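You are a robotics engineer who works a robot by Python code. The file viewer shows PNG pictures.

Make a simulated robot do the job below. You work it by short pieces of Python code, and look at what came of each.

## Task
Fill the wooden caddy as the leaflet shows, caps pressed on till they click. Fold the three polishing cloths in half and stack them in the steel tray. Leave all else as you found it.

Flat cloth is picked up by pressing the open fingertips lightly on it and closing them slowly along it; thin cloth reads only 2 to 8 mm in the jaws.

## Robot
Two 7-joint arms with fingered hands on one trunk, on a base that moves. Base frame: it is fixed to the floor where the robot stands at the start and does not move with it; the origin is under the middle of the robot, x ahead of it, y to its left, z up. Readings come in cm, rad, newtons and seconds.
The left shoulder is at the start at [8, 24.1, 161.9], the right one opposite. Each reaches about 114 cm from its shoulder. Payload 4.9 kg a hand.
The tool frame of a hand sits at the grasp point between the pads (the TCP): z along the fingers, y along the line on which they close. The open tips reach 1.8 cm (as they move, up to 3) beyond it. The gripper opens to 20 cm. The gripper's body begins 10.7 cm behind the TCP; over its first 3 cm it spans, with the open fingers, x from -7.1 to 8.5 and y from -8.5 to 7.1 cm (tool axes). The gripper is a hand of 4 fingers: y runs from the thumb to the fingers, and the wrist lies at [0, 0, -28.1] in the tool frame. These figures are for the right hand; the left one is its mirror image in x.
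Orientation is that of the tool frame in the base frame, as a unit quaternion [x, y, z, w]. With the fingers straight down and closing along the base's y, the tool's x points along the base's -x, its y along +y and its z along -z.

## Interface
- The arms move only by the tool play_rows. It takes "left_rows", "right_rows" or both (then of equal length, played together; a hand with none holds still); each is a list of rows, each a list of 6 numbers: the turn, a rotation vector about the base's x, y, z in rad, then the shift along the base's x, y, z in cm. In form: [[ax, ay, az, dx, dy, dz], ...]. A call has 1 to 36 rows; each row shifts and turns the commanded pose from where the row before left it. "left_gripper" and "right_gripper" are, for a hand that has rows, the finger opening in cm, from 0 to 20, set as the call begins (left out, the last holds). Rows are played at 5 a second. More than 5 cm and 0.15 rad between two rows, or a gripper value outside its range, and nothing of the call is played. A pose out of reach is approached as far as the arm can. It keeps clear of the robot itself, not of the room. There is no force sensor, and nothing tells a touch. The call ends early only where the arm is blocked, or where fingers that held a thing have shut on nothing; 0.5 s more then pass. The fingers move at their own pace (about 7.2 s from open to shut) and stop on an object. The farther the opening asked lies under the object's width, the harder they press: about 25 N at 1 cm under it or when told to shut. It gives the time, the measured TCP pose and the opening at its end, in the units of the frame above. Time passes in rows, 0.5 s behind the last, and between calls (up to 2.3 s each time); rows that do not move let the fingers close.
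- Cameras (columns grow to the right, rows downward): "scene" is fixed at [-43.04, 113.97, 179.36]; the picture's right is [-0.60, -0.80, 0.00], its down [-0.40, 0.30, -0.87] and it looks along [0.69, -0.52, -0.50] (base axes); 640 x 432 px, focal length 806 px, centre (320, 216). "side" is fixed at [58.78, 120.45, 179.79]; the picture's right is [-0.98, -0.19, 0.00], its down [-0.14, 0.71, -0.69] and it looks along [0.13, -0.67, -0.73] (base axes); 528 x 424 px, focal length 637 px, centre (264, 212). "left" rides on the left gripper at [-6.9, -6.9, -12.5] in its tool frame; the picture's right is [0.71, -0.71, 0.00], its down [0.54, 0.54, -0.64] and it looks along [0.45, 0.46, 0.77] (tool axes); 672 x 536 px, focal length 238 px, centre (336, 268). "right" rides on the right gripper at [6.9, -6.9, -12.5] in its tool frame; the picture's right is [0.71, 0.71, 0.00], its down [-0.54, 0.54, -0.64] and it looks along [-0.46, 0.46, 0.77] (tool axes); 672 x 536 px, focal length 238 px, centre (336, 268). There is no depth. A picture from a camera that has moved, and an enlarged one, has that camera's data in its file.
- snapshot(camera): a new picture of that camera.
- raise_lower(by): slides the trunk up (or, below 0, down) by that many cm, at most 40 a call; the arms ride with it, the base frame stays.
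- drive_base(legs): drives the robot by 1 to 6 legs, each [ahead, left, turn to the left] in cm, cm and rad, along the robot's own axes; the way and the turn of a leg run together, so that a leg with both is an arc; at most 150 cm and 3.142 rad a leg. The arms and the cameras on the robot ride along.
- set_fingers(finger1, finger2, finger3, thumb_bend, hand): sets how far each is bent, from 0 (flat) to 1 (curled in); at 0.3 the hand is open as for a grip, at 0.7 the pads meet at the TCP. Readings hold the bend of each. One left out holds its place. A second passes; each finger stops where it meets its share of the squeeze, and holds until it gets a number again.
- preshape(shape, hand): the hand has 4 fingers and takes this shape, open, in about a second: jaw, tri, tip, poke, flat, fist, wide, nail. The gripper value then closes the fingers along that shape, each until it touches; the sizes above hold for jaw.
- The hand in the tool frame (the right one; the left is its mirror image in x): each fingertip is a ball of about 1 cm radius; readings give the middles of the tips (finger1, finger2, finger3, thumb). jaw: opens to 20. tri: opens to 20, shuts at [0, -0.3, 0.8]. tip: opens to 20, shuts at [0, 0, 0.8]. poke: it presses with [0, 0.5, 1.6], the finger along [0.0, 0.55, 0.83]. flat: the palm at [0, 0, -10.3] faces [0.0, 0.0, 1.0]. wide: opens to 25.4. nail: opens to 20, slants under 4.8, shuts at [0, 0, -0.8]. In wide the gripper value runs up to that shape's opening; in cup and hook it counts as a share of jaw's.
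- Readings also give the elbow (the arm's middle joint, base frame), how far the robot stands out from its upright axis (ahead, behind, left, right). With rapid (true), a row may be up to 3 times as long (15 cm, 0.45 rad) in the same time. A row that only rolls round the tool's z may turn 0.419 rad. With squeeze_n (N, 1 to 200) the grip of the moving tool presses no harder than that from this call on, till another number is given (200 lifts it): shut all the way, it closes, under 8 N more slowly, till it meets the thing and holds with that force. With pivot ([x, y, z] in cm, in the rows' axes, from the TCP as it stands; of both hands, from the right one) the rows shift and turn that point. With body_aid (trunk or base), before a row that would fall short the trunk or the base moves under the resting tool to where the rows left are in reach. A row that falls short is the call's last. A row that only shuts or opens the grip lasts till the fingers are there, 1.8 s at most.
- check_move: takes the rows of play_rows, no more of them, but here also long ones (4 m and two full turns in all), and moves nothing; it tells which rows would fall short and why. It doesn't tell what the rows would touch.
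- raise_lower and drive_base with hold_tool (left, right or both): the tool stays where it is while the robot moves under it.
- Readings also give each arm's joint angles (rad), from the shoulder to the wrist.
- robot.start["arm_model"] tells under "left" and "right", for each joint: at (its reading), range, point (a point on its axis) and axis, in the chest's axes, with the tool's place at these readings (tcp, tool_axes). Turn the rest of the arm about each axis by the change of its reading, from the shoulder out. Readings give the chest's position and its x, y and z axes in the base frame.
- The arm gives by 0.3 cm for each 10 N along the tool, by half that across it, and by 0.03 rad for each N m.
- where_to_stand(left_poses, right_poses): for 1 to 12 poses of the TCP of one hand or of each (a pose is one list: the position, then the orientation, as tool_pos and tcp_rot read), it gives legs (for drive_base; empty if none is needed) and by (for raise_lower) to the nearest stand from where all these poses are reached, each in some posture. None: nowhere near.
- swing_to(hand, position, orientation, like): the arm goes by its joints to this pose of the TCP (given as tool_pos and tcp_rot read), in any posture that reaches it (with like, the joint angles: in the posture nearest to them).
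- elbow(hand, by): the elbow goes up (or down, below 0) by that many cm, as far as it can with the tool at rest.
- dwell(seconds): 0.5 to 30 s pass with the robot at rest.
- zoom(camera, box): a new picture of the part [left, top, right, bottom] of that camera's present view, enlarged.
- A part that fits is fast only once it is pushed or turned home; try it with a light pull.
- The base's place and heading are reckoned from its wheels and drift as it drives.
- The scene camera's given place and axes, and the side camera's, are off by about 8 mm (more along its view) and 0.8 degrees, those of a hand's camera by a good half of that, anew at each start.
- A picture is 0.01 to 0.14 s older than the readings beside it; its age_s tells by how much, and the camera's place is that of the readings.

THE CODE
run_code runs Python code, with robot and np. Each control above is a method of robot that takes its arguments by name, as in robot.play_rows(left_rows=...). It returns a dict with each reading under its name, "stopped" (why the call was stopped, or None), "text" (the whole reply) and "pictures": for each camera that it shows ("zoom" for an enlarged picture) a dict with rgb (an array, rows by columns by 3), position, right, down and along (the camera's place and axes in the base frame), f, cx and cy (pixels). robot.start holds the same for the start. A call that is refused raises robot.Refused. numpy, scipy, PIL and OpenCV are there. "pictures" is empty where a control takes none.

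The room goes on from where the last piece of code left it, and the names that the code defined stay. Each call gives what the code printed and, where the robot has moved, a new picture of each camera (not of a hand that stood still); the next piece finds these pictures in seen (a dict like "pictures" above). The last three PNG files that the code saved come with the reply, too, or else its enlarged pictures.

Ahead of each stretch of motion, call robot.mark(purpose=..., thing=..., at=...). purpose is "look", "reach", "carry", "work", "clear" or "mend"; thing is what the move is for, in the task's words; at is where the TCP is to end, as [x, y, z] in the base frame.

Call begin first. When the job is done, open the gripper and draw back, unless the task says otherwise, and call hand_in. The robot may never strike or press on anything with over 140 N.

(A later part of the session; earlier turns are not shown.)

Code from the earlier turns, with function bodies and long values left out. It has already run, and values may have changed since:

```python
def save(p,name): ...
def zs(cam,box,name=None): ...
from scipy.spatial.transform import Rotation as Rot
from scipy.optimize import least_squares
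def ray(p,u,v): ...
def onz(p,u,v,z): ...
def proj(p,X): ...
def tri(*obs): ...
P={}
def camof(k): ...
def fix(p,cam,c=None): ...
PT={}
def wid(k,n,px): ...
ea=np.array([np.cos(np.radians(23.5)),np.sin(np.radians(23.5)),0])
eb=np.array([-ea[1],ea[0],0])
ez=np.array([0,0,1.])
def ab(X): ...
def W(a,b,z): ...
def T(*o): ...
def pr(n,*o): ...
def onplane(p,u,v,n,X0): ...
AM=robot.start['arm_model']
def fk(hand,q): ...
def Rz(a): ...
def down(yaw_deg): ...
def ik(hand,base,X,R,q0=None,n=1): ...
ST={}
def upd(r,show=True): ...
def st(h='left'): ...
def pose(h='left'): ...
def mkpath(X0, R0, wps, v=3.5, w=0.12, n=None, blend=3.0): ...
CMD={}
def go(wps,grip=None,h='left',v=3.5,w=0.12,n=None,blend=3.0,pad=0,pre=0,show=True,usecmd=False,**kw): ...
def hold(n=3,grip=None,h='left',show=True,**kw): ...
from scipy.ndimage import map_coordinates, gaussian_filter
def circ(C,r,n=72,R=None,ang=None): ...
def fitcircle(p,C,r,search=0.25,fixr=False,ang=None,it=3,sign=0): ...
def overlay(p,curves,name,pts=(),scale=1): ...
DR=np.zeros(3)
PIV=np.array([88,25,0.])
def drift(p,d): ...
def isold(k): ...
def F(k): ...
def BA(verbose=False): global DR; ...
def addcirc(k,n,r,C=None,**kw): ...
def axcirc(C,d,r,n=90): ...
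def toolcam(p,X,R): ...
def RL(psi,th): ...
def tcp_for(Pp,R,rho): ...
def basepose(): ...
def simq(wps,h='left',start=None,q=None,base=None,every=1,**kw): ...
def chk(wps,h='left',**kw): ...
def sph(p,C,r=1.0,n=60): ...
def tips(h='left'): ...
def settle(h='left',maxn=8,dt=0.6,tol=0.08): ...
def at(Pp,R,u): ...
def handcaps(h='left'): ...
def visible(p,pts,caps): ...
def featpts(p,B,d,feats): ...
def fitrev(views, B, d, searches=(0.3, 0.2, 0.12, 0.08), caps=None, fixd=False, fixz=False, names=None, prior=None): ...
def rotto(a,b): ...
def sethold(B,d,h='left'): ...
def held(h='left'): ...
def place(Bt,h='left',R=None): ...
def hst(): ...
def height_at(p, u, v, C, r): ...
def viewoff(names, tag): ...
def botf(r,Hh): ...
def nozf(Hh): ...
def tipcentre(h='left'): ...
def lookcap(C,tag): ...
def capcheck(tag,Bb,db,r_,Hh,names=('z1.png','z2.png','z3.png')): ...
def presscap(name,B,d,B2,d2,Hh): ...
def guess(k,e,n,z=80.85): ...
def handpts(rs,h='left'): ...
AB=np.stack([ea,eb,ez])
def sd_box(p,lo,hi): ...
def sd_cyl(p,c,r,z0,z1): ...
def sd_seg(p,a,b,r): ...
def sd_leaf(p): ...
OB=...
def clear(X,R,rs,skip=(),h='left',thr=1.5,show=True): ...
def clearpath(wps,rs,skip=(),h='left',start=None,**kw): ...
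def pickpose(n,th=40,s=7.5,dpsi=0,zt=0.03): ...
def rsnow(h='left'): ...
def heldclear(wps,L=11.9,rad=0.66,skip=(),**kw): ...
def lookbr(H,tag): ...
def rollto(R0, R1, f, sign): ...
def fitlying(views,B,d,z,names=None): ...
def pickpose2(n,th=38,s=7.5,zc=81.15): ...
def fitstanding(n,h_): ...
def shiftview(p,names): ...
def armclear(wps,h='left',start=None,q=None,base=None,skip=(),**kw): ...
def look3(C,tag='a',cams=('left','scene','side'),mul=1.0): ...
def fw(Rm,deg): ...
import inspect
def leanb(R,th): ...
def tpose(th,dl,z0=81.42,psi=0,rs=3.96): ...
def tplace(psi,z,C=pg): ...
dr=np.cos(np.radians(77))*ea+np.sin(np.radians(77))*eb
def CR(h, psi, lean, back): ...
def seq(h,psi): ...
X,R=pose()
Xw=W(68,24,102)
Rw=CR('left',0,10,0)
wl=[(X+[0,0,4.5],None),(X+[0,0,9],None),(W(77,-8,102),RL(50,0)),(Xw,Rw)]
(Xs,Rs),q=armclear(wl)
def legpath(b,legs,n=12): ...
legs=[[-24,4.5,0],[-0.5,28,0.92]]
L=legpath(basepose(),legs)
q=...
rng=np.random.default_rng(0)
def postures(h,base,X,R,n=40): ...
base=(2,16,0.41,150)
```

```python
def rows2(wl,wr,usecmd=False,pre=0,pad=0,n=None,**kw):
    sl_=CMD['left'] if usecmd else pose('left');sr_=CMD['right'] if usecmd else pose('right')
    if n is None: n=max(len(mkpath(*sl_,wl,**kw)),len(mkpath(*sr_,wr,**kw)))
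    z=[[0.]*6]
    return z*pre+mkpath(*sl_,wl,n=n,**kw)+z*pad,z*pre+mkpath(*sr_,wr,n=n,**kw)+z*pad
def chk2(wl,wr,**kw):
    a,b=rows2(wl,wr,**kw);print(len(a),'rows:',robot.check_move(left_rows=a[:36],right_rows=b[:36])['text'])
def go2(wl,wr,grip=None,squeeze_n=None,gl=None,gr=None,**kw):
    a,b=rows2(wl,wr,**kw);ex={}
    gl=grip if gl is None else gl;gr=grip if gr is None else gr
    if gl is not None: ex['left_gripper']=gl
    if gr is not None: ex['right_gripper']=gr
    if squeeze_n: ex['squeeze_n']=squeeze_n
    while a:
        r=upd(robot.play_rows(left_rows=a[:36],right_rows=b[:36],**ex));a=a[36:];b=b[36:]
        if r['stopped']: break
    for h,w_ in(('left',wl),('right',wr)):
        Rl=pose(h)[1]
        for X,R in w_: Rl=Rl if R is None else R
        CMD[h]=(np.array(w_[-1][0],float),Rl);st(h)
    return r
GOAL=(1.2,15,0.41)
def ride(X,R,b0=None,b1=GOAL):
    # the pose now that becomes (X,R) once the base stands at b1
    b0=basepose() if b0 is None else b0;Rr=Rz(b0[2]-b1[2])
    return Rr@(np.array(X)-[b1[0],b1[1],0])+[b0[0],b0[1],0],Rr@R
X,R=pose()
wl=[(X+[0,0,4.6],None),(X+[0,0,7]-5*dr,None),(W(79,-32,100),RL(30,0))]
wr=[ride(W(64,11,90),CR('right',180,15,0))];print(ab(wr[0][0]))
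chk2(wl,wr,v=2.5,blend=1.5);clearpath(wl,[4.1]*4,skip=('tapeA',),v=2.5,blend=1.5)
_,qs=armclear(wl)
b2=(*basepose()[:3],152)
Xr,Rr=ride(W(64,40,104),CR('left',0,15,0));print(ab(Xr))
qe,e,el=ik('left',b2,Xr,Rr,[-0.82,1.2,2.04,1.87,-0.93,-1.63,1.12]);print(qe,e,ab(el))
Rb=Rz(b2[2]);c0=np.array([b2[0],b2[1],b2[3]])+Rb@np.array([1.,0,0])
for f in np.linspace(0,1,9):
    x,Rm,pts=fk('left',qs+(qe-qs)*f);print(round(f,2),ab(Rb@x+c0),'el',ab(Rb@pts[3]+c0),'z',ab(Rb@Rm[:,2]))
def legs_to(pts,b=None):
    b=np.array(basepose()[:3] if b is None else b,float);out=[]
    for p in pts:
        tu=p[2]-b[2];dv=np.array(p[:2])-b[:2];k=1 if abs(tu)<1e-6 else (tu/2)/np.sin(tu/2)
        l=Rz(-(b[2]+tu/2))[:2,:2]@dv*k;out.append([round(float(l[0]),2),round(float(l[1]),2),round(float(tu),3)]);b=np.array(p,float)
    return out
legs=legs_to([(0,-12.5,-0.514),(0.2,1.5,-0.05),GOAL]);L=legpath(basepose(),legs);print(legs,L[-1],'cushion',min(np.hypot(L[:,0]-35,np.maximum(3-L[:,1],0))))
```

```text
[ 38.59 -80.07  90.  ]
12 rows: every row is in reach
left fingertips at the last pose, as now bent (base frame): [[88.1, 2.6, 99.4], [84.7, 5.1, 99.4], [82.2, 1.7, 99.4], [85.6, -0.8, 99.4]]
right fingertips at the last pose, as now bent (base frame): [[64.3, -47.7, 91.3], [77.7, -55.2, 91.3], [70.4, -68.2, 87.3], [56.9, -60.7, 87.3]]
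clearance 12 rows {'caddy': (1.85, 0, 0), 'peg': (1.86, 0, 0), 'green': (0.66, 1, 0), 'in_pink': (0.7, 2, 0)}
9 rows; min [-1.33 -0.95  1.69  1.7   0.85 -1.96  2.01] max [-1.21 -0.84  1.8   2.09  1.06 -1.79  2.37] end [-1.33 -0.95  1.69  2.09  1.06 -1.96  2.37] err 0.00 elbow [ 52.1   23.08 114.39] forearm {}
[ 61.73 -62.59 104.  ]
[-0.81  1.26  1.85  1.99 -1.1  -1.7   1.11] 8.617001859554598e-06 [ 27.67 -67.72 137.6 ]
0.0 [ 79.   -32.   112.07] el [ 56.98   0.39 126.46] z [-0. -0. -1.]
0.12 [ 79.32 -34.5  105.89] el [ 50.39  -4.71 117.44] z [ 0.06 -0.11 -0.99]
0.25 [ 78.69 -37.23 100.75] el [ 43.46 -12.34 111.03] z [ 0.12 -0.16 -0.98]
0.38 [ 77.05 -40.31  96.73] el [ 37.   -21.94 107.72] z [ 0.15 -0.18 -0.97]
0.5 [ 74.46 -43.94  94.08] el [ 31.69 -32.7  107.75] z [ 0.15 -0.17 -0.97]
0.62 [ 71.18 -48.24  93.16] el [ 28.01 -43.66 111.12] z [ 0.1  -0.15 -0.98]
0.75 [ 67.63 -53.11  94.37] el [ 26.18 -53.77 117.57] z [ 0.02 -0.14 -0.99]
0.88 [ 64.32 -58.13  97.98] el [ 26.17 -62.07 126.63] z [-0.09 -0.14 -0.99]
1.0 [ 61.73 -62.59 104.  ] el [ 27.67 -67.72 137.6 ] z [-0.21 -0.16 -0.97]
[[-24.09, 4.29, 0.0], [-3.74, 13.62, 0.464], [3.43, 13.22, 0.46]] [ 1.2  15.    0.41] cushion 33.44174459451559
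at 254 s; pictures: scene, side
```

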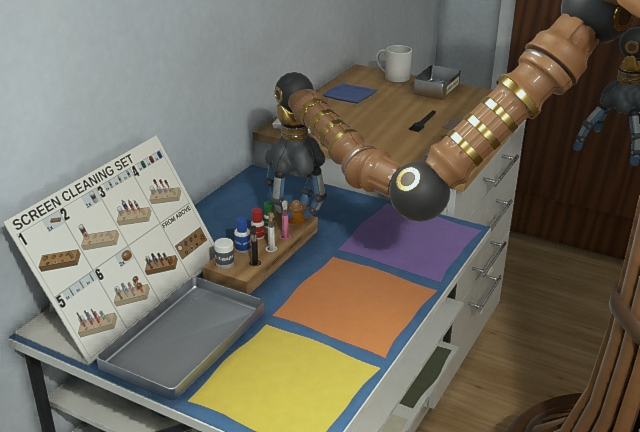

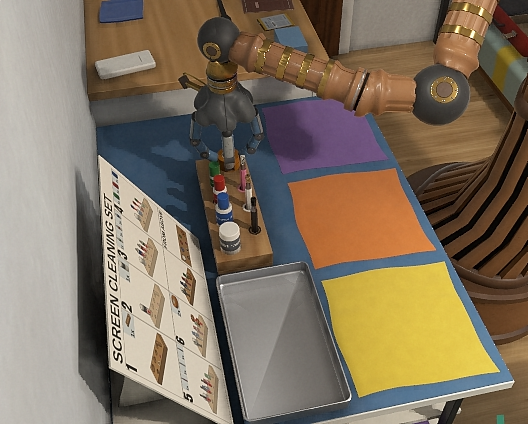

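```python
for zz in (97,100):
    wl=[(X+[0,0,4.6],None),(X+[0,0,7]-5*dr,None),(W(78,-33,zz),RL(45,0)),ride(W(64,40,zz),CR('left',0,15,0))]
    wr=[ride(W(64,11,92),CR('right',180,15,0))]
    chk2(wl,wr,v=3,blend=1.5);clearpath(wl,[4.1]*4,skip=('tapeA',),v=3,blend=1.5);armclear(wl)
```

```text
22 rows: left hand would fall short: row 21, 22 (row 21: joint 1, 7 at its end (1 is at the shoulder); short by 2.3 cm and 0.017 rad; another posture of the arm reaches the last pose; with body_aid the robot looks for a place from which the rows are in reach)
left fingertips at the last pose, as now bent (base frame): [[84.3, -32.2, 95.8], [80.6, -30.1, 95.8], [78.6, -33.7, 96.9], [82.3, -35.8, 96.9]]
right fingertips at the last pose, as now bent (base frame): [[64.2, -47.6, 93.2], [77.6, -55.2, 93.2], [70.3, -68.2, 89.2], [56.8, -60.6, 89.2]]
clearance 22 rows {'caddy': (1.92, 0, 0), 'peg': (1.86, 0, 0), 'green': (0.66, 1, 0), 'in_pink': (0.71, 2, 0), 'box': (1.92, 0, 20)}
19 rows; min [-1.82 -0.88  1.65  1.7   0.85 -1.96  2.01] max [-1.21 -0.73  1.79  2.13  1.07 -1.79  2.95] end [-1.82 -0.73  1.7   2.09  1.07 -1.84  2.95] err 2.64 elbow [ 61.85   7.86 106.94] forearm {}
22 rows: left hand would fall short: row 20, 21, 22 (row 20: joint 1, 6, 7 at its end (1 is at the shoulder); short by 2.5 cm and 0.017 rad; another posture of the arm reaches the last pose; with body_aid the robot looks for a place from which the rows are in reach)
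left fingertips at the last pose, as now bent (base frame): [[84.3, -32.2, 98.8], [80.6, -30.1, 98.8], [78.6, -33.7, 99.9], [82.3, -35.8, 99.9]]
right fingertips at the last pose, as now bent (base frame): [[64.2, -47.6, 93.2], [77.6, -55.2, 93.2], [70.3, -68.2, 89.2], [56.8, -60.6, 89.2]]
clearance 22 rows {'caddy': (1.92, 0, 0), 'peg': (1.86, 0, 0), 'green': (0.66, 1, 0), 'in_pink': (0.71, 2, 0)}
19 rows; min [-1.82 -0.95  1.67  1.71  0.85 -1.96  2.01] max [-1.21 -0.74  1.8   2.15  1.15 -1.79  2.95] end [-1.82 -0.74  1.75  2.12  1.11 -1.86  2.95] err 3.67 elbow [ 62.22   8.3  107.47] forearm {}
at 254 s; pictures: scene, side
```

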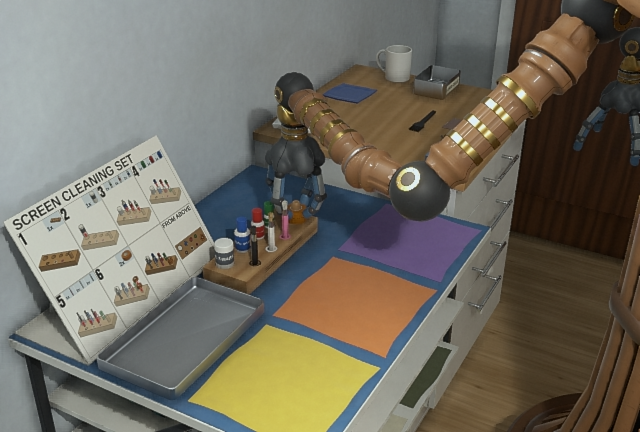

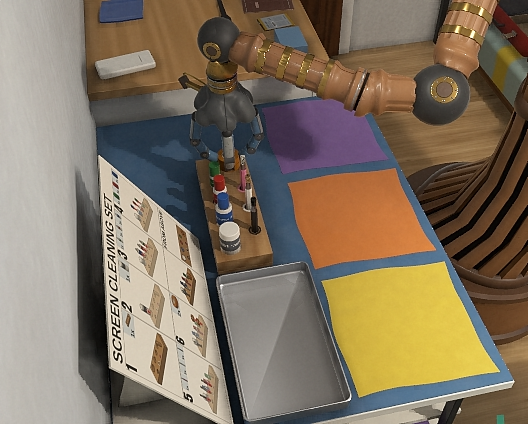

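```python
robot.mark(purpose='clear',thing='tape roll',at=list(W(79,-30,98)))
hold(1,grip=5.8)
print(rsnow())
X,R=pose()
wl=[(X+[0,0,4.6],None),(X+[0,0,7]-5*dr,None),(W(79,-30,98),RL(35,0))]
wr=[ride(W(64,11,92),CR('right',180,15,0))]
if min(rsnow())>3.7:
    t0=ST['time'];go2(wl,wr,gr=8.6,v=2.5,blend=1.5);print('closing speed',(20-ST['right_finger_gap'])/(ST['time']-t0),ST['time']-t0)
    V=look3(W(89,-6,87),tag='full',cams=('scene','side'),mul=2.2)
```

```text
t 255.8 left [87.97, 19.25, 87.74] ab [ 88.35 -17.42  87.74] [-0.153, 0.988, -0.001, -0.001] gap 5.78 jaw bend [0.58, 0.59, 0.59, 0.58]
  tips [[-3.88, 0.01, 0.76], [0.0, 3.79, 0.77], [3.84, -0.03, 0.74], [-0.03, -3.86, 0.83]] q [-1.204, -0.827, 1.737, 1.702, 0.838, -1.778, 2.011] el [46.6, 21.7, 110.2] base [18.87, -28.08, -0.514] chest [19.38, -27.83, 139.93]
[3.880012886576538, 3.79, 3.840117185711915, 3.860116578550446]
t 259.2 left [84.39, 4.02, 97.99] ab [ 78.99 -29.96  97.99] [-0.118, 0.993, 0.002, 0.0] gap 5.81 jaw bend [0.58, 0.59, 0.59, 0.58]
  tips [[-3.88, 0.01, 0.76], [0.0, 3.79, 0.77], [3.84, -0.03, 0.74], [-0.03, -3.86, 0.83]] q [-1.285, -0.916, 1.67, 2.089, 1.011, -1.95, 2.407] el [49.7, 23.2, 113.0] base [18.87, -28.08, -0.514] chest [19.37, -27.8, 139.91]
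t 259.2 right [67.17, -58.06, 92.0] ab [ 38.45 -80.03  92.  ] [0.599, 0.79, 0.128, -0.018] gap 8.66 jaw bend [0.53, 0.53, 0.53, 0.53]
  tips [[5.3, -0.05, 0.84], [0.01, 5.29, 0.81], [-5.28, -0.06, 0.85], [-0.01, -5.3, 0.81]] q [0.733, 0.651, -1.37, 1.967, 0.871, -1.787, 0.197] el [26.8, -77.7, 104.9] base [18.87, -28.08, -0.514] chest [19.37, -27.8, 139.91]
closing speed 3.335294117647081 3.3999999999999773
at 259 s; pictures: scene, right, left, side, 694_zoom.png, 696_zoom.png
```

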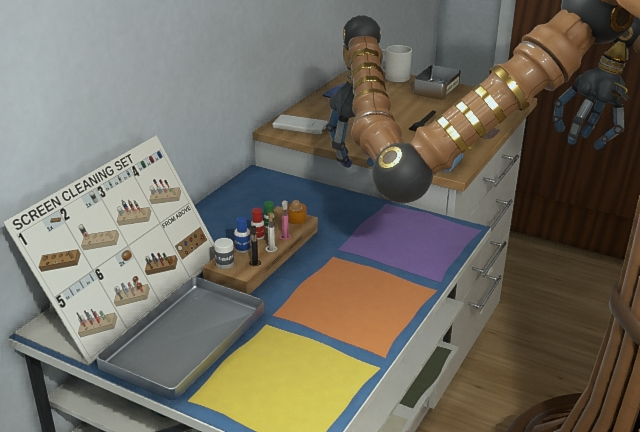

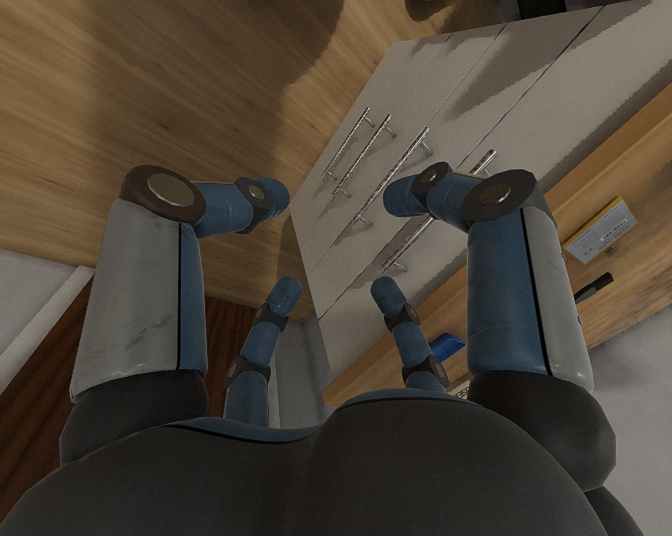

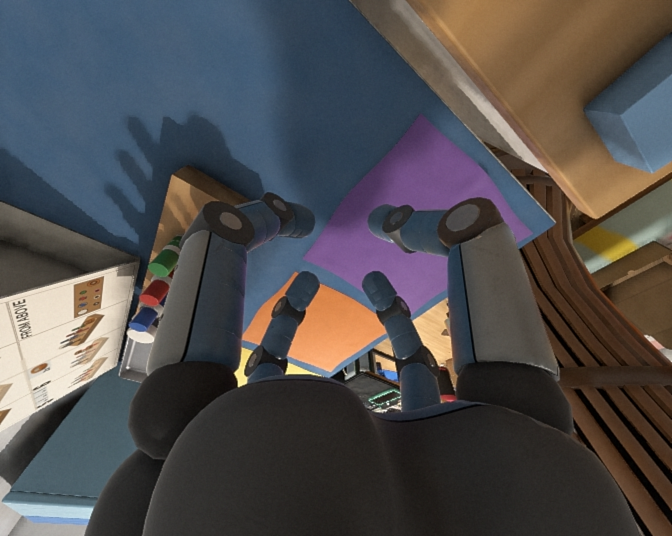

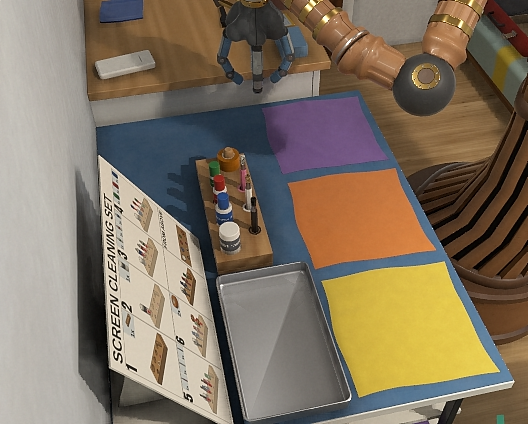

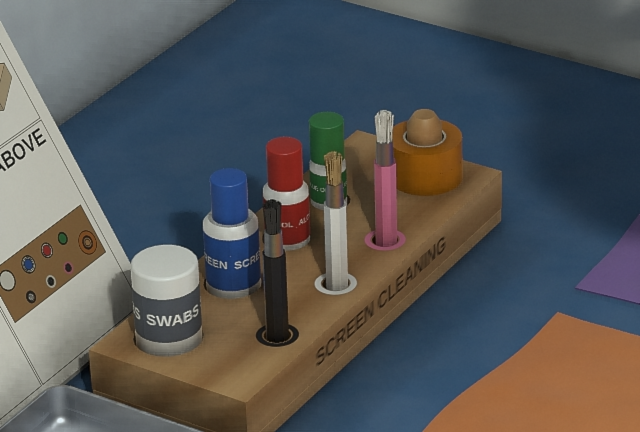

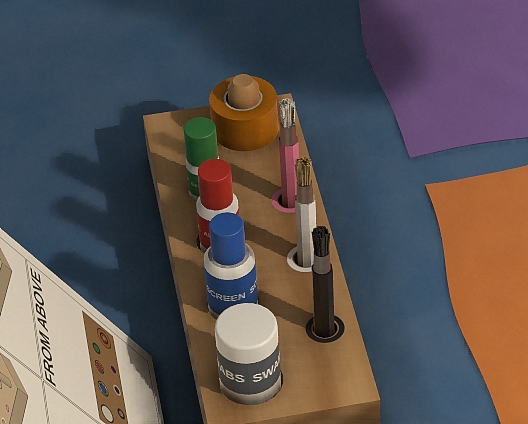

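```python
del OB['tapeA']
for k,cam,box in (('si_Y','side',[310,250,510,411]),('si_O','side',[270,140,450,285]),('si_P','side',[245,70,400,194]),('si_T','side',[175,255,385,424]),('sc_Y','scene',[180,297,380,432]),('sc_O','scene',[265,245,445,367]),('sc_P','scene',[330,185,500,300]),('sc_T','scene',[85,270,280,402])):
    P[k]=zs(cam,box)
Xr,Rr=ride(W(64,41,108),CR('left',0,15,0))
robot.mark(purpose='reach',thing='polishing cloths',at=list(W(64,41,108)))
upd(robot.raise_lower(by=12));st()
qe,e,el=ik('left',basepose(),Xr,Rr,[-0.82,1.2,2.04,1.87,-0.93,-1.63,1.12]);print(qe,e,ab(el))
try:
    upd(robot.swing_to(hand='left',position=list(map(float,Xr)),orientation=list(map(float,Rot.from_matrix(Rr).as_quat())),like=list(map(float,qe))))
except robot.Refused as ex: print('refused',ex)
st();st('right');print(ST['stands out'])
```

```text
t 261.2 left [84.44, 4.07, 109.91] ab [ 79.06 -29.94 109.91] [-0.118, 0.993, 0.002, 0.0] gap 5.81 jaw bend [0.58, 0.59, 0.59, 0.58]
  tips [[-3.88, 0.01, 0.76], [0.0, 3.79, 0.77], [3.84, -0.03, 0.74], [-0.03, -3.86, 0.83]] q [-1.283, -0.913, 1.67, 2.087, 1.007, -1.951, 2.403] el [49.7, 23.1, 125.0] base [18.87, -28.08, -0.514] chest [19.43, -27.8, 151.96]
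[-0.79  1.3   1.79  2.03 -1.16 -1.75  1.08] 1.2288540360281856e-05 [ 28.48 -68.34 139.4 ]
t 270.9 left [82.04, -31.98, 107.97] ab [ 62.48 -62.04 107.97] [-0.134, 0.982, -0.105, -0.078] gap 5.81 jaw bend [0.58, 0.59, 0.59, 0.58]
  tips [[-3.88, 0.01, 0.76], [0.0, 3.79, 0.77], [3.84, -0.03, 0.74], [-0.03, -3.86, 0.83]] q [-0.78, 1.349, 1.813, 2.037, -1.187, -1.714, 1.056] el [53.5, -51.4, 141.09] base [18.87, -28.08, -0.514] chest [19.43, -28.23, 151.86]
t 270.9 right [67.14, -58.2, 103.97] ab [ 38.36 -80.14 103.97] [0.599, 0.79, 0.129, -0.019] gap 8.66 jaw bend [0.53, 0.53, 0.53, 0.53]
  tips [[5.3, -0.05, 0.84], [0.01, 5.29, 0.81], [-5.28, -0.06, 0.85], [-0.01, -5.3, 0.81]] q [0.733, 0.649, -1.37, 1.972, 0.867, -1.791, 0.201] el [26.8, -77.7, 116.8] base [18.87, -28.08, -0.514] chest [19.43, -28.23, 151.86]
[70.0, 30.0, 40.0, 48.0]
at 271 s; pictures: scene, right, left, side, 703_zoom.png, 704_zoom.png, 705_zoom.png
```

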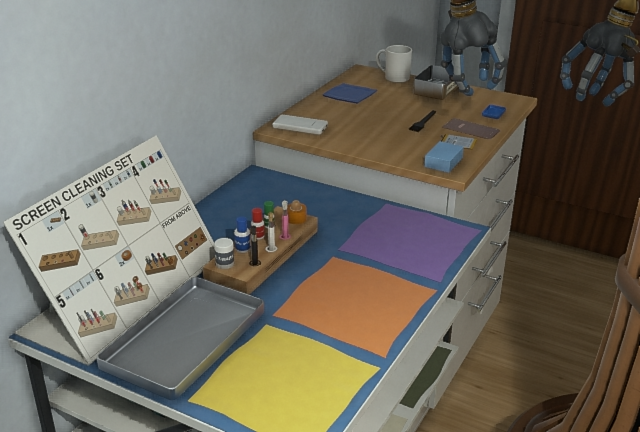

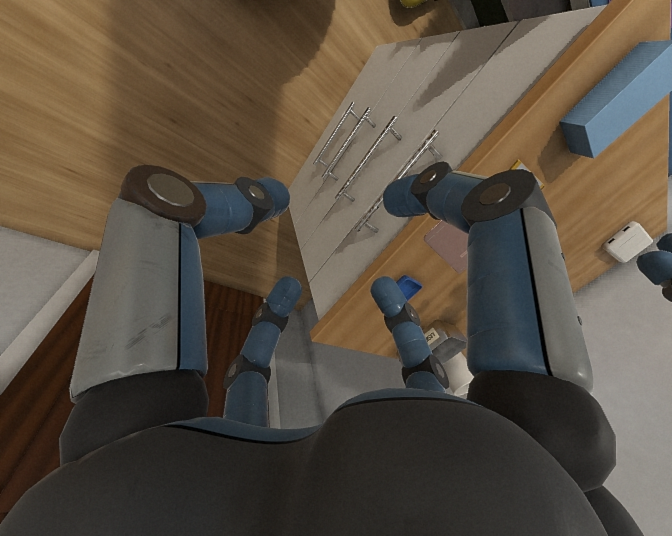

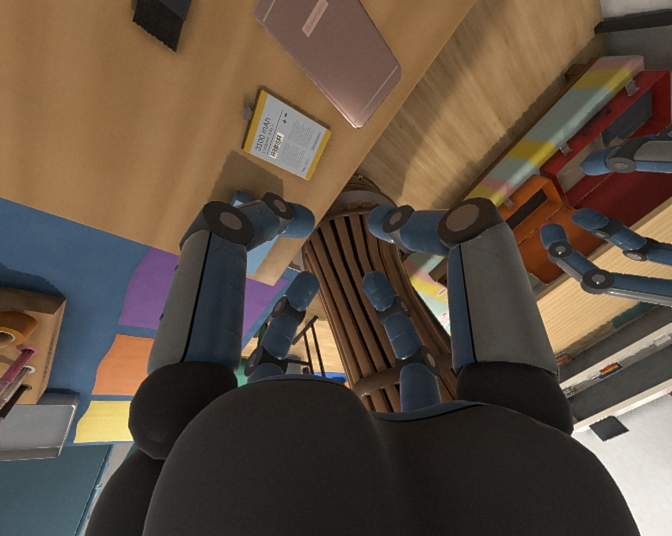

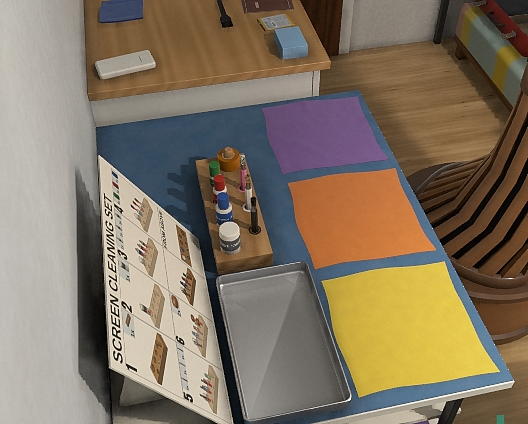

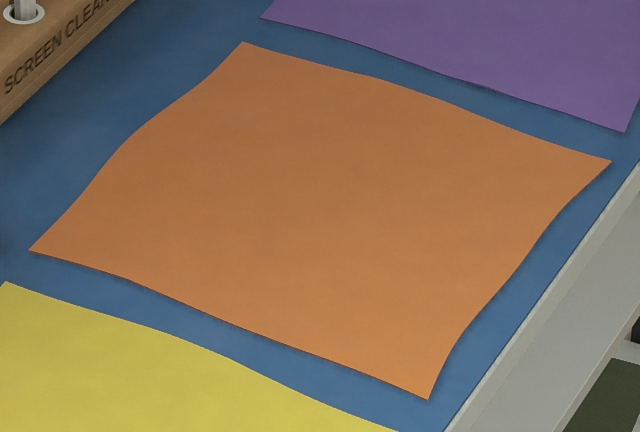

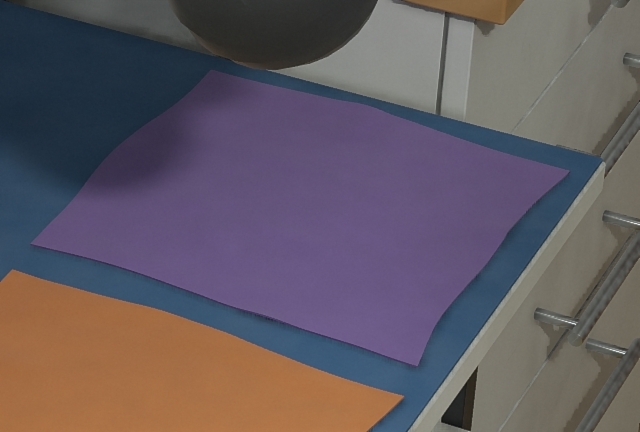

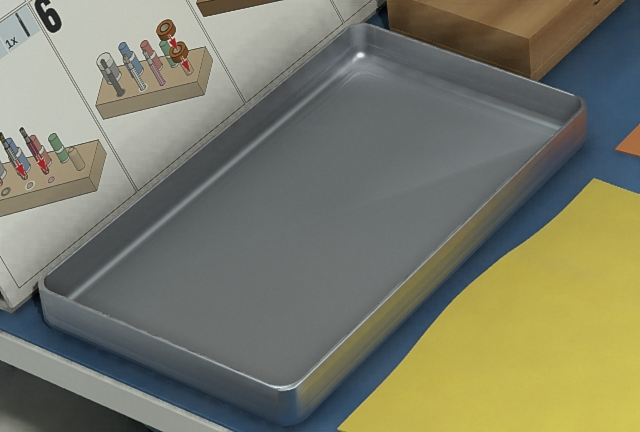

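```python
cs=[circ([GOAL[0],GOAL[1],0],31),circ([GOAL[0],GOAL[1],10],31),circ([0,0,0],31)]
overlay(F('l_floor'),cs,'o1.png');overlay(F('r_floor'),cs,'o2.png')
p=drift(fix(robot.snapshot(camera='side')['pictures']['side'],'side'),DR);overlay(p,cs,'o3.png')
```

```text
at 271 s; pictures: o1.png, o2.png, o3.png
```

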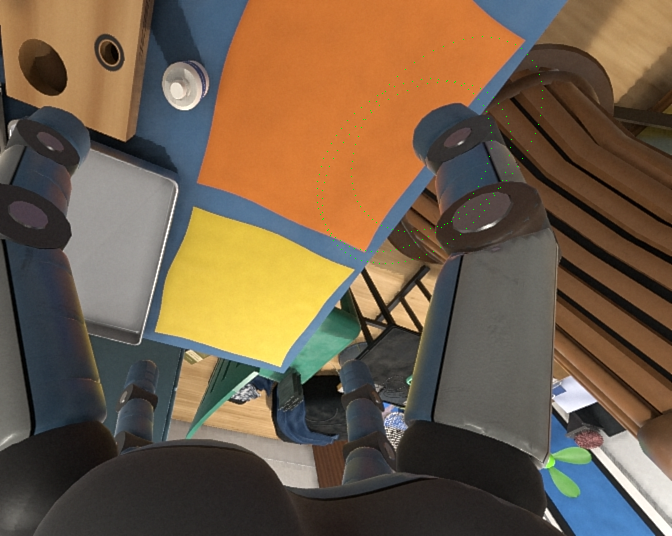

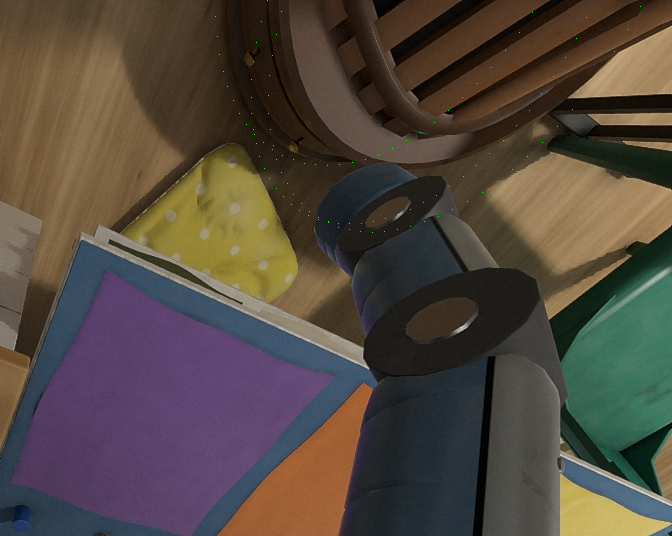

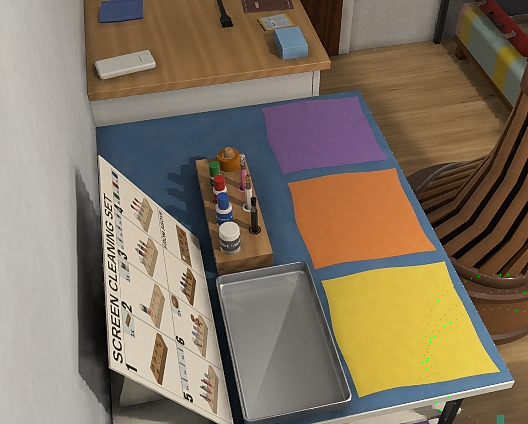

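```python
p=F('r_floor')
for uv in ((550,143),(552,104),(628,249),(245,148),(297,270),(280,298)):
    for z in (0,4):
        Xp=onz(p,uv,z) if len(inspect.signature(onz).parameters)==3 else onz(p,*uv,z);print(uv,Xp,np.linalg.norm(Xp[:2]-GOAL[:2]).round(1),end=' | ')
    print()
p=F('l_floor')
for uv in ((428,267),(365,270),(356,283)):
    Xp=onz(p,uv,0) if len(inspect.signature(onz).parameters)==3 else onz(p,*uv,0);print(uv,Xp,np.linalg.norm(Xp[:2]-GOAL[:2]).round(1))
import cv2
from PIL import Image
p=F('r_floor');im=np.array(p['rgb']).copy()
for c,col in ((circ([GOAL[0],GOAL[1],0],31,200),(255,0,0)),(circ([0,0,0],31,200),(0,255,255)),(circ([0,9,0],31,200),(255,255,0))):
    cv2.polylines(im,[proj(p,c).astype(np.int32)],True,col,1)
Image.fromarray(im).save('o1.png')
```

```text
(550, 143) [-13.87  52.75   0.  ] 40.6 | (550, 143) [-11.47  50.14   4.  ] 37.3 | 
(552, 104) [-15.45  45.26   0.  ] 34.5 | (552, 104) [-13.   42.9   4. ] 31.3 | 
(628, 249) [-23.32  91.97   0.  ] 80.8 | (628, 249) [-20.6   88.04   4.  ] 76.2 | 
(245, 148) [33.26  5.99  0.  ] 33.3 | (245, 148) [34.08  4.94  4.  ] 34.4 | 
(297, 270) [36.85 37.55  0.  ] 42.2 | (297, 270) [37.55 35.44  4.  ] 41.7 | 
(280, 298) [43.27 40.84  0.  ] 49.4 | (280, 298) [43.75 38.63  4.  ] 48.7 | 
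(428, 267) [-44.62  24.95  -0.  ] 46.9
(365, 270) [-25.23  46.13   0.  ] 40.8
(356, 283) [-28.7   53.18   0.  ] 48.5
at 271 s; pictures: o1.png
```

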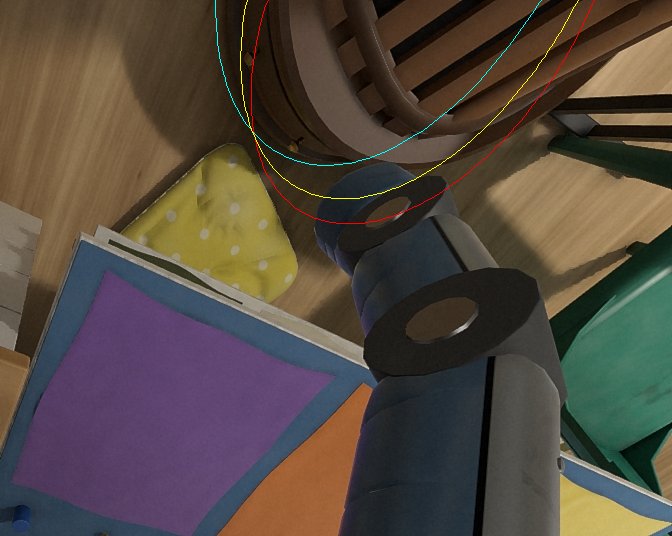

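```python
GOAL=(0.3,12,0.44)
legs=legs_to([(-0.3,-12.5,-0.514),(-0.8,0,-0.04),GOAL]);L=legpath(basepose(),legs);print(legs,L[-1],'cushion',min(np.hypot(L[:,0]-33.5,np.maximum(4-L[:,1],0))))
upd(robot.drive_base(legs=legs));st();st('right')
```

```text
[[-24.35, 4.14, 0.0], [-3.94, 12.0, 0.474], [3.5, 11.65, 0.48]] [ 0.3  12.    0.44] cushion 32.92059081568744
t 275.9 left [39.53, 60.96, 107.96] ab [ 60.56  40.14 107.96] [-0.576, 0.807, -0.129, -0.022] gap 5.81 jaw bend [0.58, 0.59, 0.59, 0.58]
  tips [[-3.88, 0.01, 0.76], [0.0, 3.79, 0.77], [3.84, -0.03, 0.74], [-0.03, -3.86, 0.83]] q [-0.778, 1.349, 1.812, 2.035, -1.19, -1.714, 1.056] el [39.4, 26.3, 141.1] base [-0.11, 10.94, 0.456] chest [0.95, 11.51, 151.86]
t 275.9 right [52.7, 33.69, 103.97] ab [ 61.76   9.88 103.97] [0.164, 0.978, 0.105, -0.076] gap 8.66 jaw bend [0.53, 0.53, 0.53, 0.53]
  tips [[5.3, -0.05, 0.84], [0.01, 5.29, 0.81], [-5.28, -0.06, 0.85], [-0.01, -5.3, 0.81]] q [0.735, 0.649, -1.37, 1.974, 0.867, -1.792, 0.201] el [45.8, -10.7, 116.7] base [-0.11, 10.94, 0.456] chest [0.95, 11.51, 151.86]
at 276 s; pictures: scene, right, left, side
```

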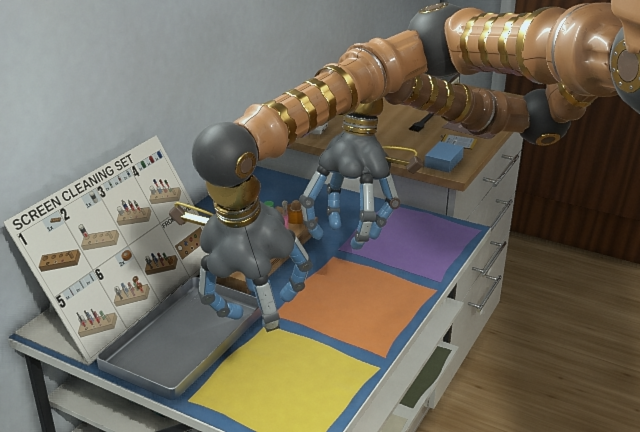

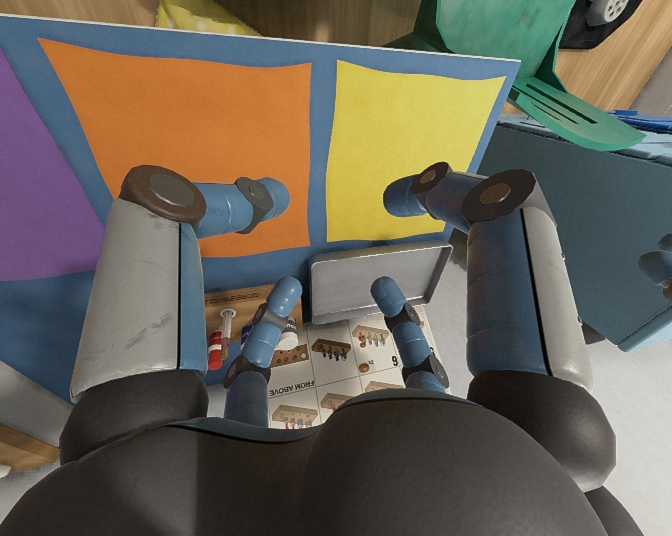

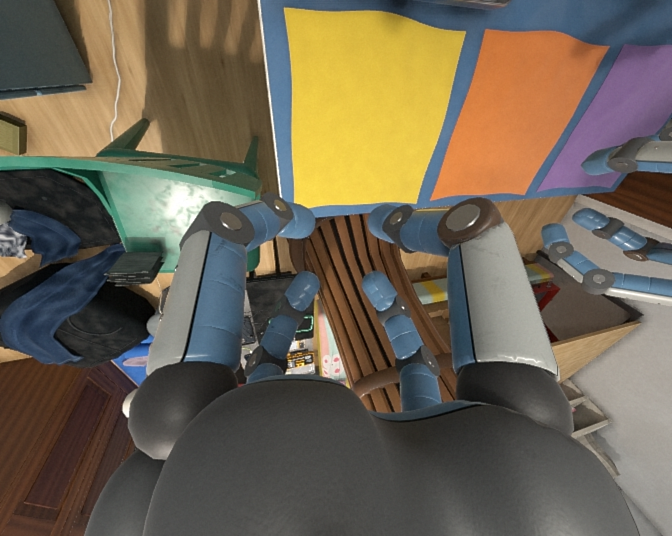

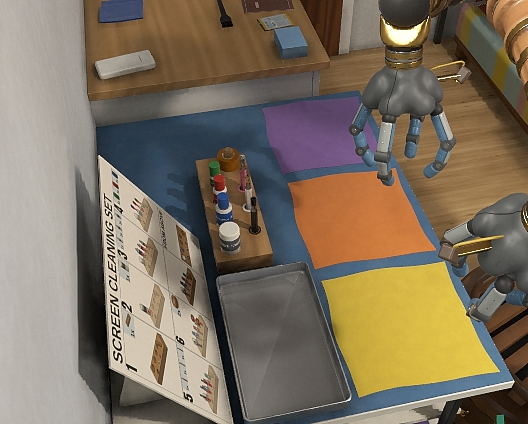

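```python
from scipy.spatial import cKDTree
def snap(cam):
    p=fix(robot.snapshot(camera=cam)['pictures'][cam],cam)
    return drift(p,DR) if cam in('scene','side') else p
def cmask(p,col):
    hsv=cv2.cvtColor(np.ascontiguousarray(np.asarray(p['rgb'],np.uint8)),cv2.COLOR_RGB2HSV).astype(int);h_,s_,v_=hsv[...,0],hsv[...,1],hsv[...,2]
    if col=='Y': m=(h_>=21)&(h_<=36)&(s_>95)&(v_>60)
    if col=='O': m=(h_>=6)&(h_<=16)&(s_>115)&(v_>70)
    if col=='P': m=(h_>=125)&(h_<=155)&(s_>45)&(v_>40)
    return m
def back(p,uv,z):
    uv=np.asarray(uv,float);d=np.array(p['along'])+np.outer((uv[:,0]-p['cx'])/p['f'],p['right'])+np.outer((uv[:,1]-p['cy'])/p['f'],p['down'])
    return np.array(p['position'])+d*((z-p['position'][2])/d[:,2])[:,None]
def outline(p,col,z=80.47):
    m=cmask(p,col).astype(np.uint8);m=cv2.morphologyEx(m,cv2.MORPH_OPEN,np.ones((2,2),np.uint8),anchor=(0,0)) if 0 else m
    cs,_=cv2.findContours(m,cv2.RETR_EXTERNAL,cv2.CHAIN_APPROX_NONE);c=max(cs,key=cv2.contourArea)[:,0,:].astype(float)+0.5
    cs_=np.stack([gaussian_filter(c[:,i],2,mode='wrap') for i in(0,1)],1);t=np.roll(cs_,-2,0)-np.roll(cs_,2,0);t/=np.linalg.norm(t,axis=1)[:,None]+1e-9;nn=np.stack([-t[:,1],t[:,0]],1)
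    img=np.stack([gaussian_filter(np.asarray(p['rgb'],float)[...,k],0.8) for k in range(3)],-1)
    ds=np.linspace(-3,3,25);q=cs_[:,None,:]+nn[:,None,:]*ds[None,:,None]
    val=np.stack([map_coordinates(img[...,k],[q[...,1]-.5,q[...,0]-.5],order=1,mode='nearest') for k in range(3)],-1)
    g=np.linalg.norm(np.gradient(val,axis=1),axis=2)**3;uv=cs_+nn*((g*ds).sum(1)/(g.sum(1)+1e-9))[:,None]
    return back(p,uv,z),uv
def topview(p,a0,a1,b0,b1,z=80.47,s=12):
    A,Bb=np.meshgrid(np.linspace(a1,a0,int((a1-a0)*s)),np.linspace(b1,b0,int((b1-b0)*s)),indexing='ij')
    pts=A[...,None]*ea+Bb[...,None]*eb+[0,0,z];uv=proj(p,pts.reshape(-1,3)).reshape(*A.shape,2).astype(np.float32)-0.5
    return cv2.remap(np.ascontiguousarray(np.asarray(p['rgb'],np.uint8)),uv[...,0],uv[...,1],cv2.INTER_LINEAR)
OUT={c:[outline(F(k+c),c)[0] for k in('si_','sc_')] for c in 'YOP'}
pl,prr=snap('left'),snap('right');P['l_st2']=robot.snapshot(camera='left')['pictures']['left'];P['r_st2']=robot.snapshot(camera='right')['pictures']['right']
import matplotlib;matplotlib.use('Agg');import matplotlib.pyplot as plt
fig=plt.figure(figsize=(15,6.5))
for c in 'YOP':
    for o,col in zip(OUT[c],'kg'): q=o@AB.T;plt.plot(-q[:,1],q[:,0],col+'.',ms=1)
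    for p,col in((pl,'r'),(prr,'b')): q=outline(p,c)[0]@AB.T;plt.plot(-q[:,1],q[:,0],col+'.',ms=1)
plt.axis('equal');plt.xlim(-45,45);plt.ylim(47,80);plt.grid();plt.tight_layout();plt.savefig('o1.png');plt.close()
```

```text
Traceback (most recent call last):
  File "code149", line 29, in <module>
    import matplotlib;matplotlib.use('Agg');import matplotlib.pyplot as plt
    ^^^^^^^^^^^^^^^^^
ModuleNotFoundError: No module named 'matplotlib'
at 276 s; pictures: none, as the robot has not moved
```

```python
def plot(sets,a0,a1,b0,b1,name,s=16,img=None):
    im=np.full((int((a1-a0)*s),int((b1-b0)*s),3),255,np.uint8) if img is None else img.copy()
    for a in np.arange(np.ceil(a0/5)*5,a1,5): y=int((a1-a)*s);cv2.line(im,(0,y),(im.shape[1] if img is None else 25,y),(200,200,200),1);cv2.putText(im,'%d'%a,(2,y-2),0,0.4,(0,0,0) if img is None else (255,255,255))
    for b in np.arange(np.ceil(b0/5)*5,b1,5): x=int((b1-b)*s);cv2.line(im,(x,0),(x,im.shape[0] if img is None else 20),(200,200,200),1);cv2.putText(im,'%d'%b,(x+2,12),0,0.4,(0,0,0) if img is None else (255,255,255))
    for pts,col in sets:
        q=np.asarray(pts)@AB.T
        for a,b in q[:,:2]:
            y,x=int((a1-a)*s),int((b1-b)*s)
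            if 0<=y<im.shape[0] and 0<=x<im.shape[1]: im[y,x]=col
    if name: Image.fromarray(im).save(name)
    return im
S=[]
for c in 'YOP':
    S+=[(OUT[c][0],(0,0,0)),(OUT[c][1],(0,160,0)),(outline(pl,c)[0],(255,0,0)),(outline(prr,c)[0],(0,0,255))]
plot(S,47,80,-44,45,'o1.png');
```

```text
at 276 s; pictures: o1.png
```

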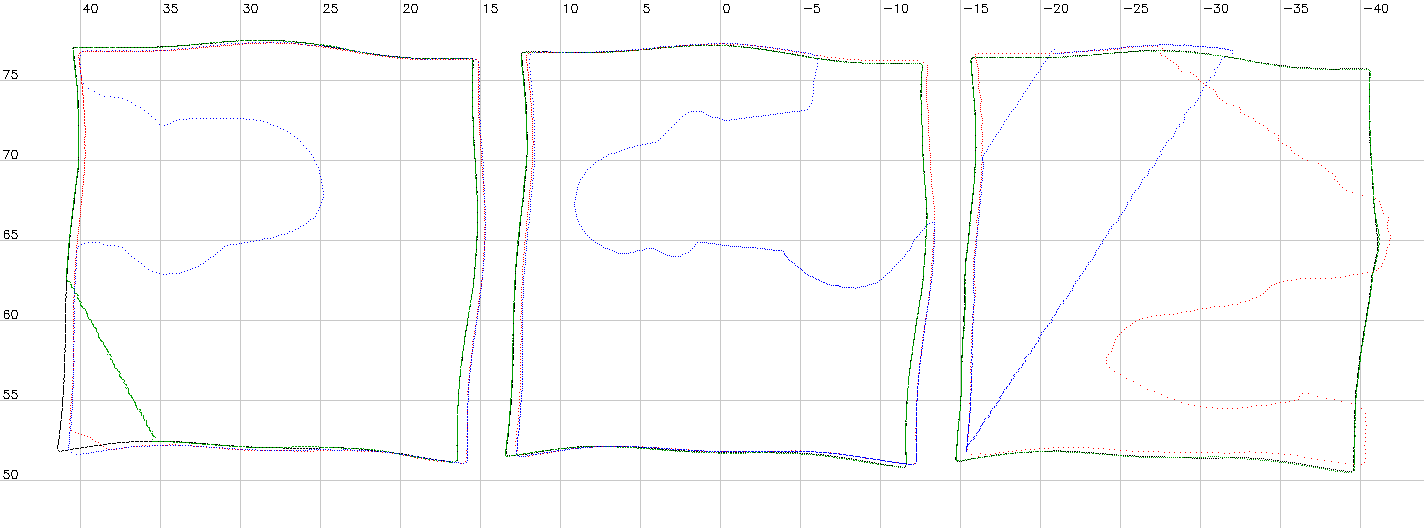

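```python
ref={c:OUT[c][0] for c in 'YOP'}
obs=[(p,c,outline(p,c)[1]) for p in (pl,prr) for c in 'YO']
trees={c:cKDTree(ref[c][:,:2]) for c in 'YOP'}
def nrm(o): t=np.roll(o,-4,0)-np.roll(o,4,0);t/=np.linalg.norm(t,axis=1)[:,None]+1e-9;return np.stack([-t[:,1],t[:,0]],1)
NR={c:nrm(ref[c][:,:2]) for c in 'YOP'}
def res(x):
    r=[]
    for p,c,uv in obs:
        q=back(p,uv,80.47+(x[3] if p is pl else x[4]))
        q=(Rz(-x[2])@(q-PIV-[x[0],x[1],0]).T).T+PIV
        dd,j=trees[c].query(q[:,:2]);e=((q[:,:2]-ref[c][j,:2])*NR[c][j]).sum(1);r.append(np.where(dd<1.2,e,1.2))
    return np.concatenate(r)
x=np.zeros(5)
for fs in (0.4,0.15,0.05): s=least_squares(res,x,loss='cauchy',f_scale=fs,diff_step=None,x_scale=[1,1,.01,1,1]);x=s.x
print(np.round(x*[1,1,100,1,1],3),np.median(np.abs(s.fun)),PIV,DR*[1,1,100])
DR_old=DR.copy();dx=x.copy()
DR=np.array([*(Rz(dx[2])@[DR_old[0],DR_old[1],0])[:2]+dx[:2],DR_old[2]+dx[2]])
def mv(Xp): return (Rz(dx[2])@(np.asarray(Xp)-PIV).T).T+PIV+[dx[0],dx[1],0]
PT_old=dict(PT);PT={k:mv(v) for k,v in PT_old.items()}
OB_old=dict(OB)
def wrap(f): return lambda p:f((((p@AB)-PIV-[dx[0],dx[1],0])@Rz(dx[2])+PIV)@AB.T)
OB={k:wrap(f) for k,f in OB_old.items()}
OUT={c:[outline(F(k+c),c)[0] for k in('si_','sc_')] for c in 'YOP'}
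for c in 'YOP':
    q=OUT[c][0]@AB.T;am=(q[:,0].min()+q[:,0].max())/2;mid=q[np.abs(q[:,0]-am)<0.3];bl,br=mid[:,1].max(),mid[:,1].min()
    print(c,'edges at mid',round(bl,2),round(br,2),[ab(PT[c+k])[:2] for k in('FL','NL','FR','NR')])
    for b in (bl-2.5,bl-4.5,(bl+br)/2,br+4.5,br+2.5):
        m=q[np.abs(q[:,1]-b)<0.3];print('   b %.1f a %.2f..%.2f mid %.2f'%(b,m[:,0].min(),m[:,0].max(),(m[:,0].min()+m[:,0].max())/2))
ims=[plot([],74,100,7,46,None,s=14,img=topview(F(k),74,100,7,46,z=82.9,s=14)) for k in('si_T','sc_T')]
Image.fromarray(np.concatenate(ims,1)).save('o1.png')
```

```text
[ 0.27 -0.2   0.87 -0.04  0.04] 0.02952016607342345 [88. 25.  0.] [-0.05 -0.4  -1.  ]
Y edges at mid 40.2 14.71 [array([76.67, 39.98]), array([51.49, 40.66]), array([76.26, 15.02]), array([51.02, 15.86])]
   b 37.7 a 51.93..76.78 mid 64.35
   b 35.7 a 52.14..76.79 mid 64.46
   b 27.5 a 51.84..77.30 mid 64.57
   b 19.2 a 51.48..76.31 mid 63.89
   b 17.2 a 51.15..76.24 mid 63.70
O edges at mid 12.18 -13.34 [array([76.62, 11.94]), array([51.42, 12.67]), array([ 76.18, -13.03]), array([ 50.95, -12.22])]
   b 9.7 a 51.84..76.71 mid 64.27
   b 7.7 a 52.06..76.73 mid 64.40
   b -0.6 a 51.79..77.23 mid 64.51
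   b -8.8 a 51.41..76.24 mid 63.83
   b -10.8 a 51.09..76.17 mid 63.63
P edges at mid -15.88 -41.51 [array([ 76.59, -16.08]), array([ 51.35, -15.31]), array([ 76.1 , -41.04]), array([ 50.88, -40.31])]
   b -18.4 a 51.80..76.63 mid 64.21
   b -20.4 a 51.97..76.64 mid 64.31
   b -28.7 a 51.72..77.14 mid 64.43
   b -37.0 a 51.32..76.16 mid 63.74
   b -39.0 a 51.02..76.10 mid 63.56
at 276 s; pictures: o1.png
```

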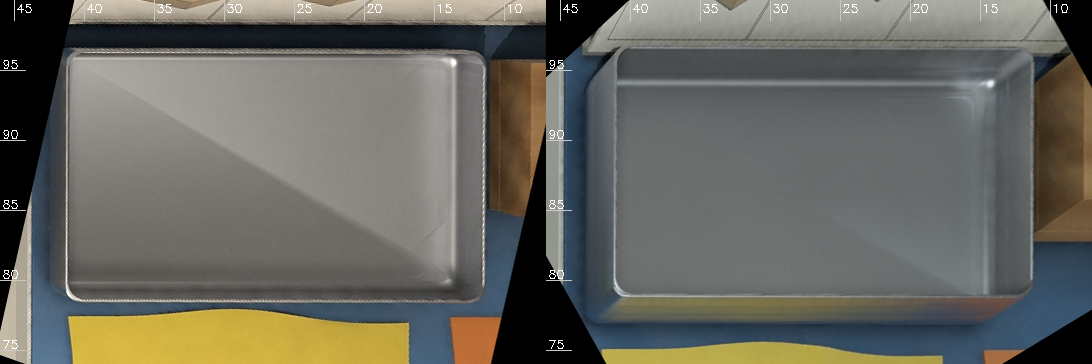

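```python
CAMD={'left':0,'right':180};SG={'left':1,'right':-1}
def lowoff(h,rs):
    u=CR(h,CAMD[h],0,0).T@(SG[h]*eb);return u*rs*0.7071+np.array([0,0,0.8])
def pp(h,a,b,z,rs,lean=22,bk=0):
    R=CR(h,CAMD[h],lean,bk);return (W(a,b,z)-R@lowoff(h,rs),R)
def handgap(pl_,pr_,rl,rr):
    A=handpts([rl]*4,'left');Bq=handpts([rr]*4,'right');a=pl_[0]+A[:,:3]@pl_[1].T;b=pr_[0]+Bq[:,:3]@pr_[1].T
    return float((np.linalg.norm(a[:,None]-b[None],axis=2)-A[:,3][:,None]-Bq[:,3][None]).min())
def lowtips(h):
    X,R=pose(h);t=np.array([ab(X+R@np.array(v)) for v in ST[h+'_fingertips']]);o=np.argsort(-SG[h]*t[:,1]);lo,up=t[o[:2]],t[o[2:]]
    return lo[np.argsort(lo[:,0])],up[np.argsort(up[:,0])]
def rep():
    for h in('left','right'):
        lo,up=lowtips(h);print(h,'gap',ST[h+'_finger_gap'],'rs',np.round([np.hypot(*t[:2]) for t in ST[h+'_fingertips']],2),'low',lo.round(2).tolist(),'up',up.round(2).tolist(),'err',ab(pose(h)[0]-CMD[h][0]).round(2) if h in CMD else '')
def box_ob(lo,hi):
    lo=np.array(lo,float);hi=np.array(hi,float)
    return lambda p:np.linalg.norm(np.maximum(np.maximum(lo-p,p-hi),0),axis=1)+np.minimum(np.maximum(lo-p,p-hi).max(1),0)
walls=[box_ob([78.55,11.4,80],[78.9,41.4,83.3]),box_ob([96.1,11.4,80],[96.45,41.4,83.3]),box_ob([78.55,11.4,80],[96.45,11.75,83.3]),box_ob([78.55,41.05,80],[96.45,41.4,83.3])]
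OB['tray']=lambda p:np.min([w(p) for w in walls],0)
GY={'left':(64.25,37.4),'right':(63.75,17.5)}
rs0=5.3
A_={h:pp(h,*GY[h],83.0,rs0) for h in GY}
print(handgap(A_['left'],A_['right'],rs0,rs0))
for h in GY: clear(*pp(h,*GY[h],81.3,rs0),[rs0]*4,h=h,thr=3)
wl=[pp('left',GY['left'][0],GY['left'][1]+1.5,89,rs0),A_['left']];wr=[pp('right',GY['right'][0],GY['right'][1]-1.5,89,rs0),A_['right']]
chk2(wl,wr,v=3)
for h,w_ in(('left',wl),('right',wr)): armclear(w_,h=h)
```

```text
3.0923334733157444
{'table': (-0.02, 0)}
{'table': (-0.02, 0)}
10 rows: every row is in reach
left fingertips at the last pose, as now bent (base frame): [[46.9, 60.1, 83.4], [42.0, 57.9, 83.5], [44.0, 53.3, 85.5], [49.0, 55.4, 85.5]]
right fingertips at the last pose, as now bent (base frame): [[45.2, 46.4, 85.9], [52.1, 49.4, 85.9], [54.8, 43.0, 83.1], [48.0, 40.0, 83.1]]
9 rows; min [-0.77  1.13  1.83  1.54 -1.18 -1.7   1.08] max [-0.69  1.34  2.07  1.99 -0.94 -1.46  1.18] end [-0.69  1.13  2.07  1.54 -0.94 -1.46  1.18] err 0.00 elbow [ 36.18  30.72 131.34] forearm {}
9 rows; min [ 0.53  0.52 -1.39  1.49  0.76 -1.76  0.07] max [ 0.72  0.64 -1.37  1.93  0.86 -1.3   0.19] end [ 0.53  0.52 -1.38  1.49  0.76 -1.3   0.07] err 0.00 elbow [ 41.15  -4.5  113.6 ] forearm {}
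at 276 s; pictures: scene, side
```

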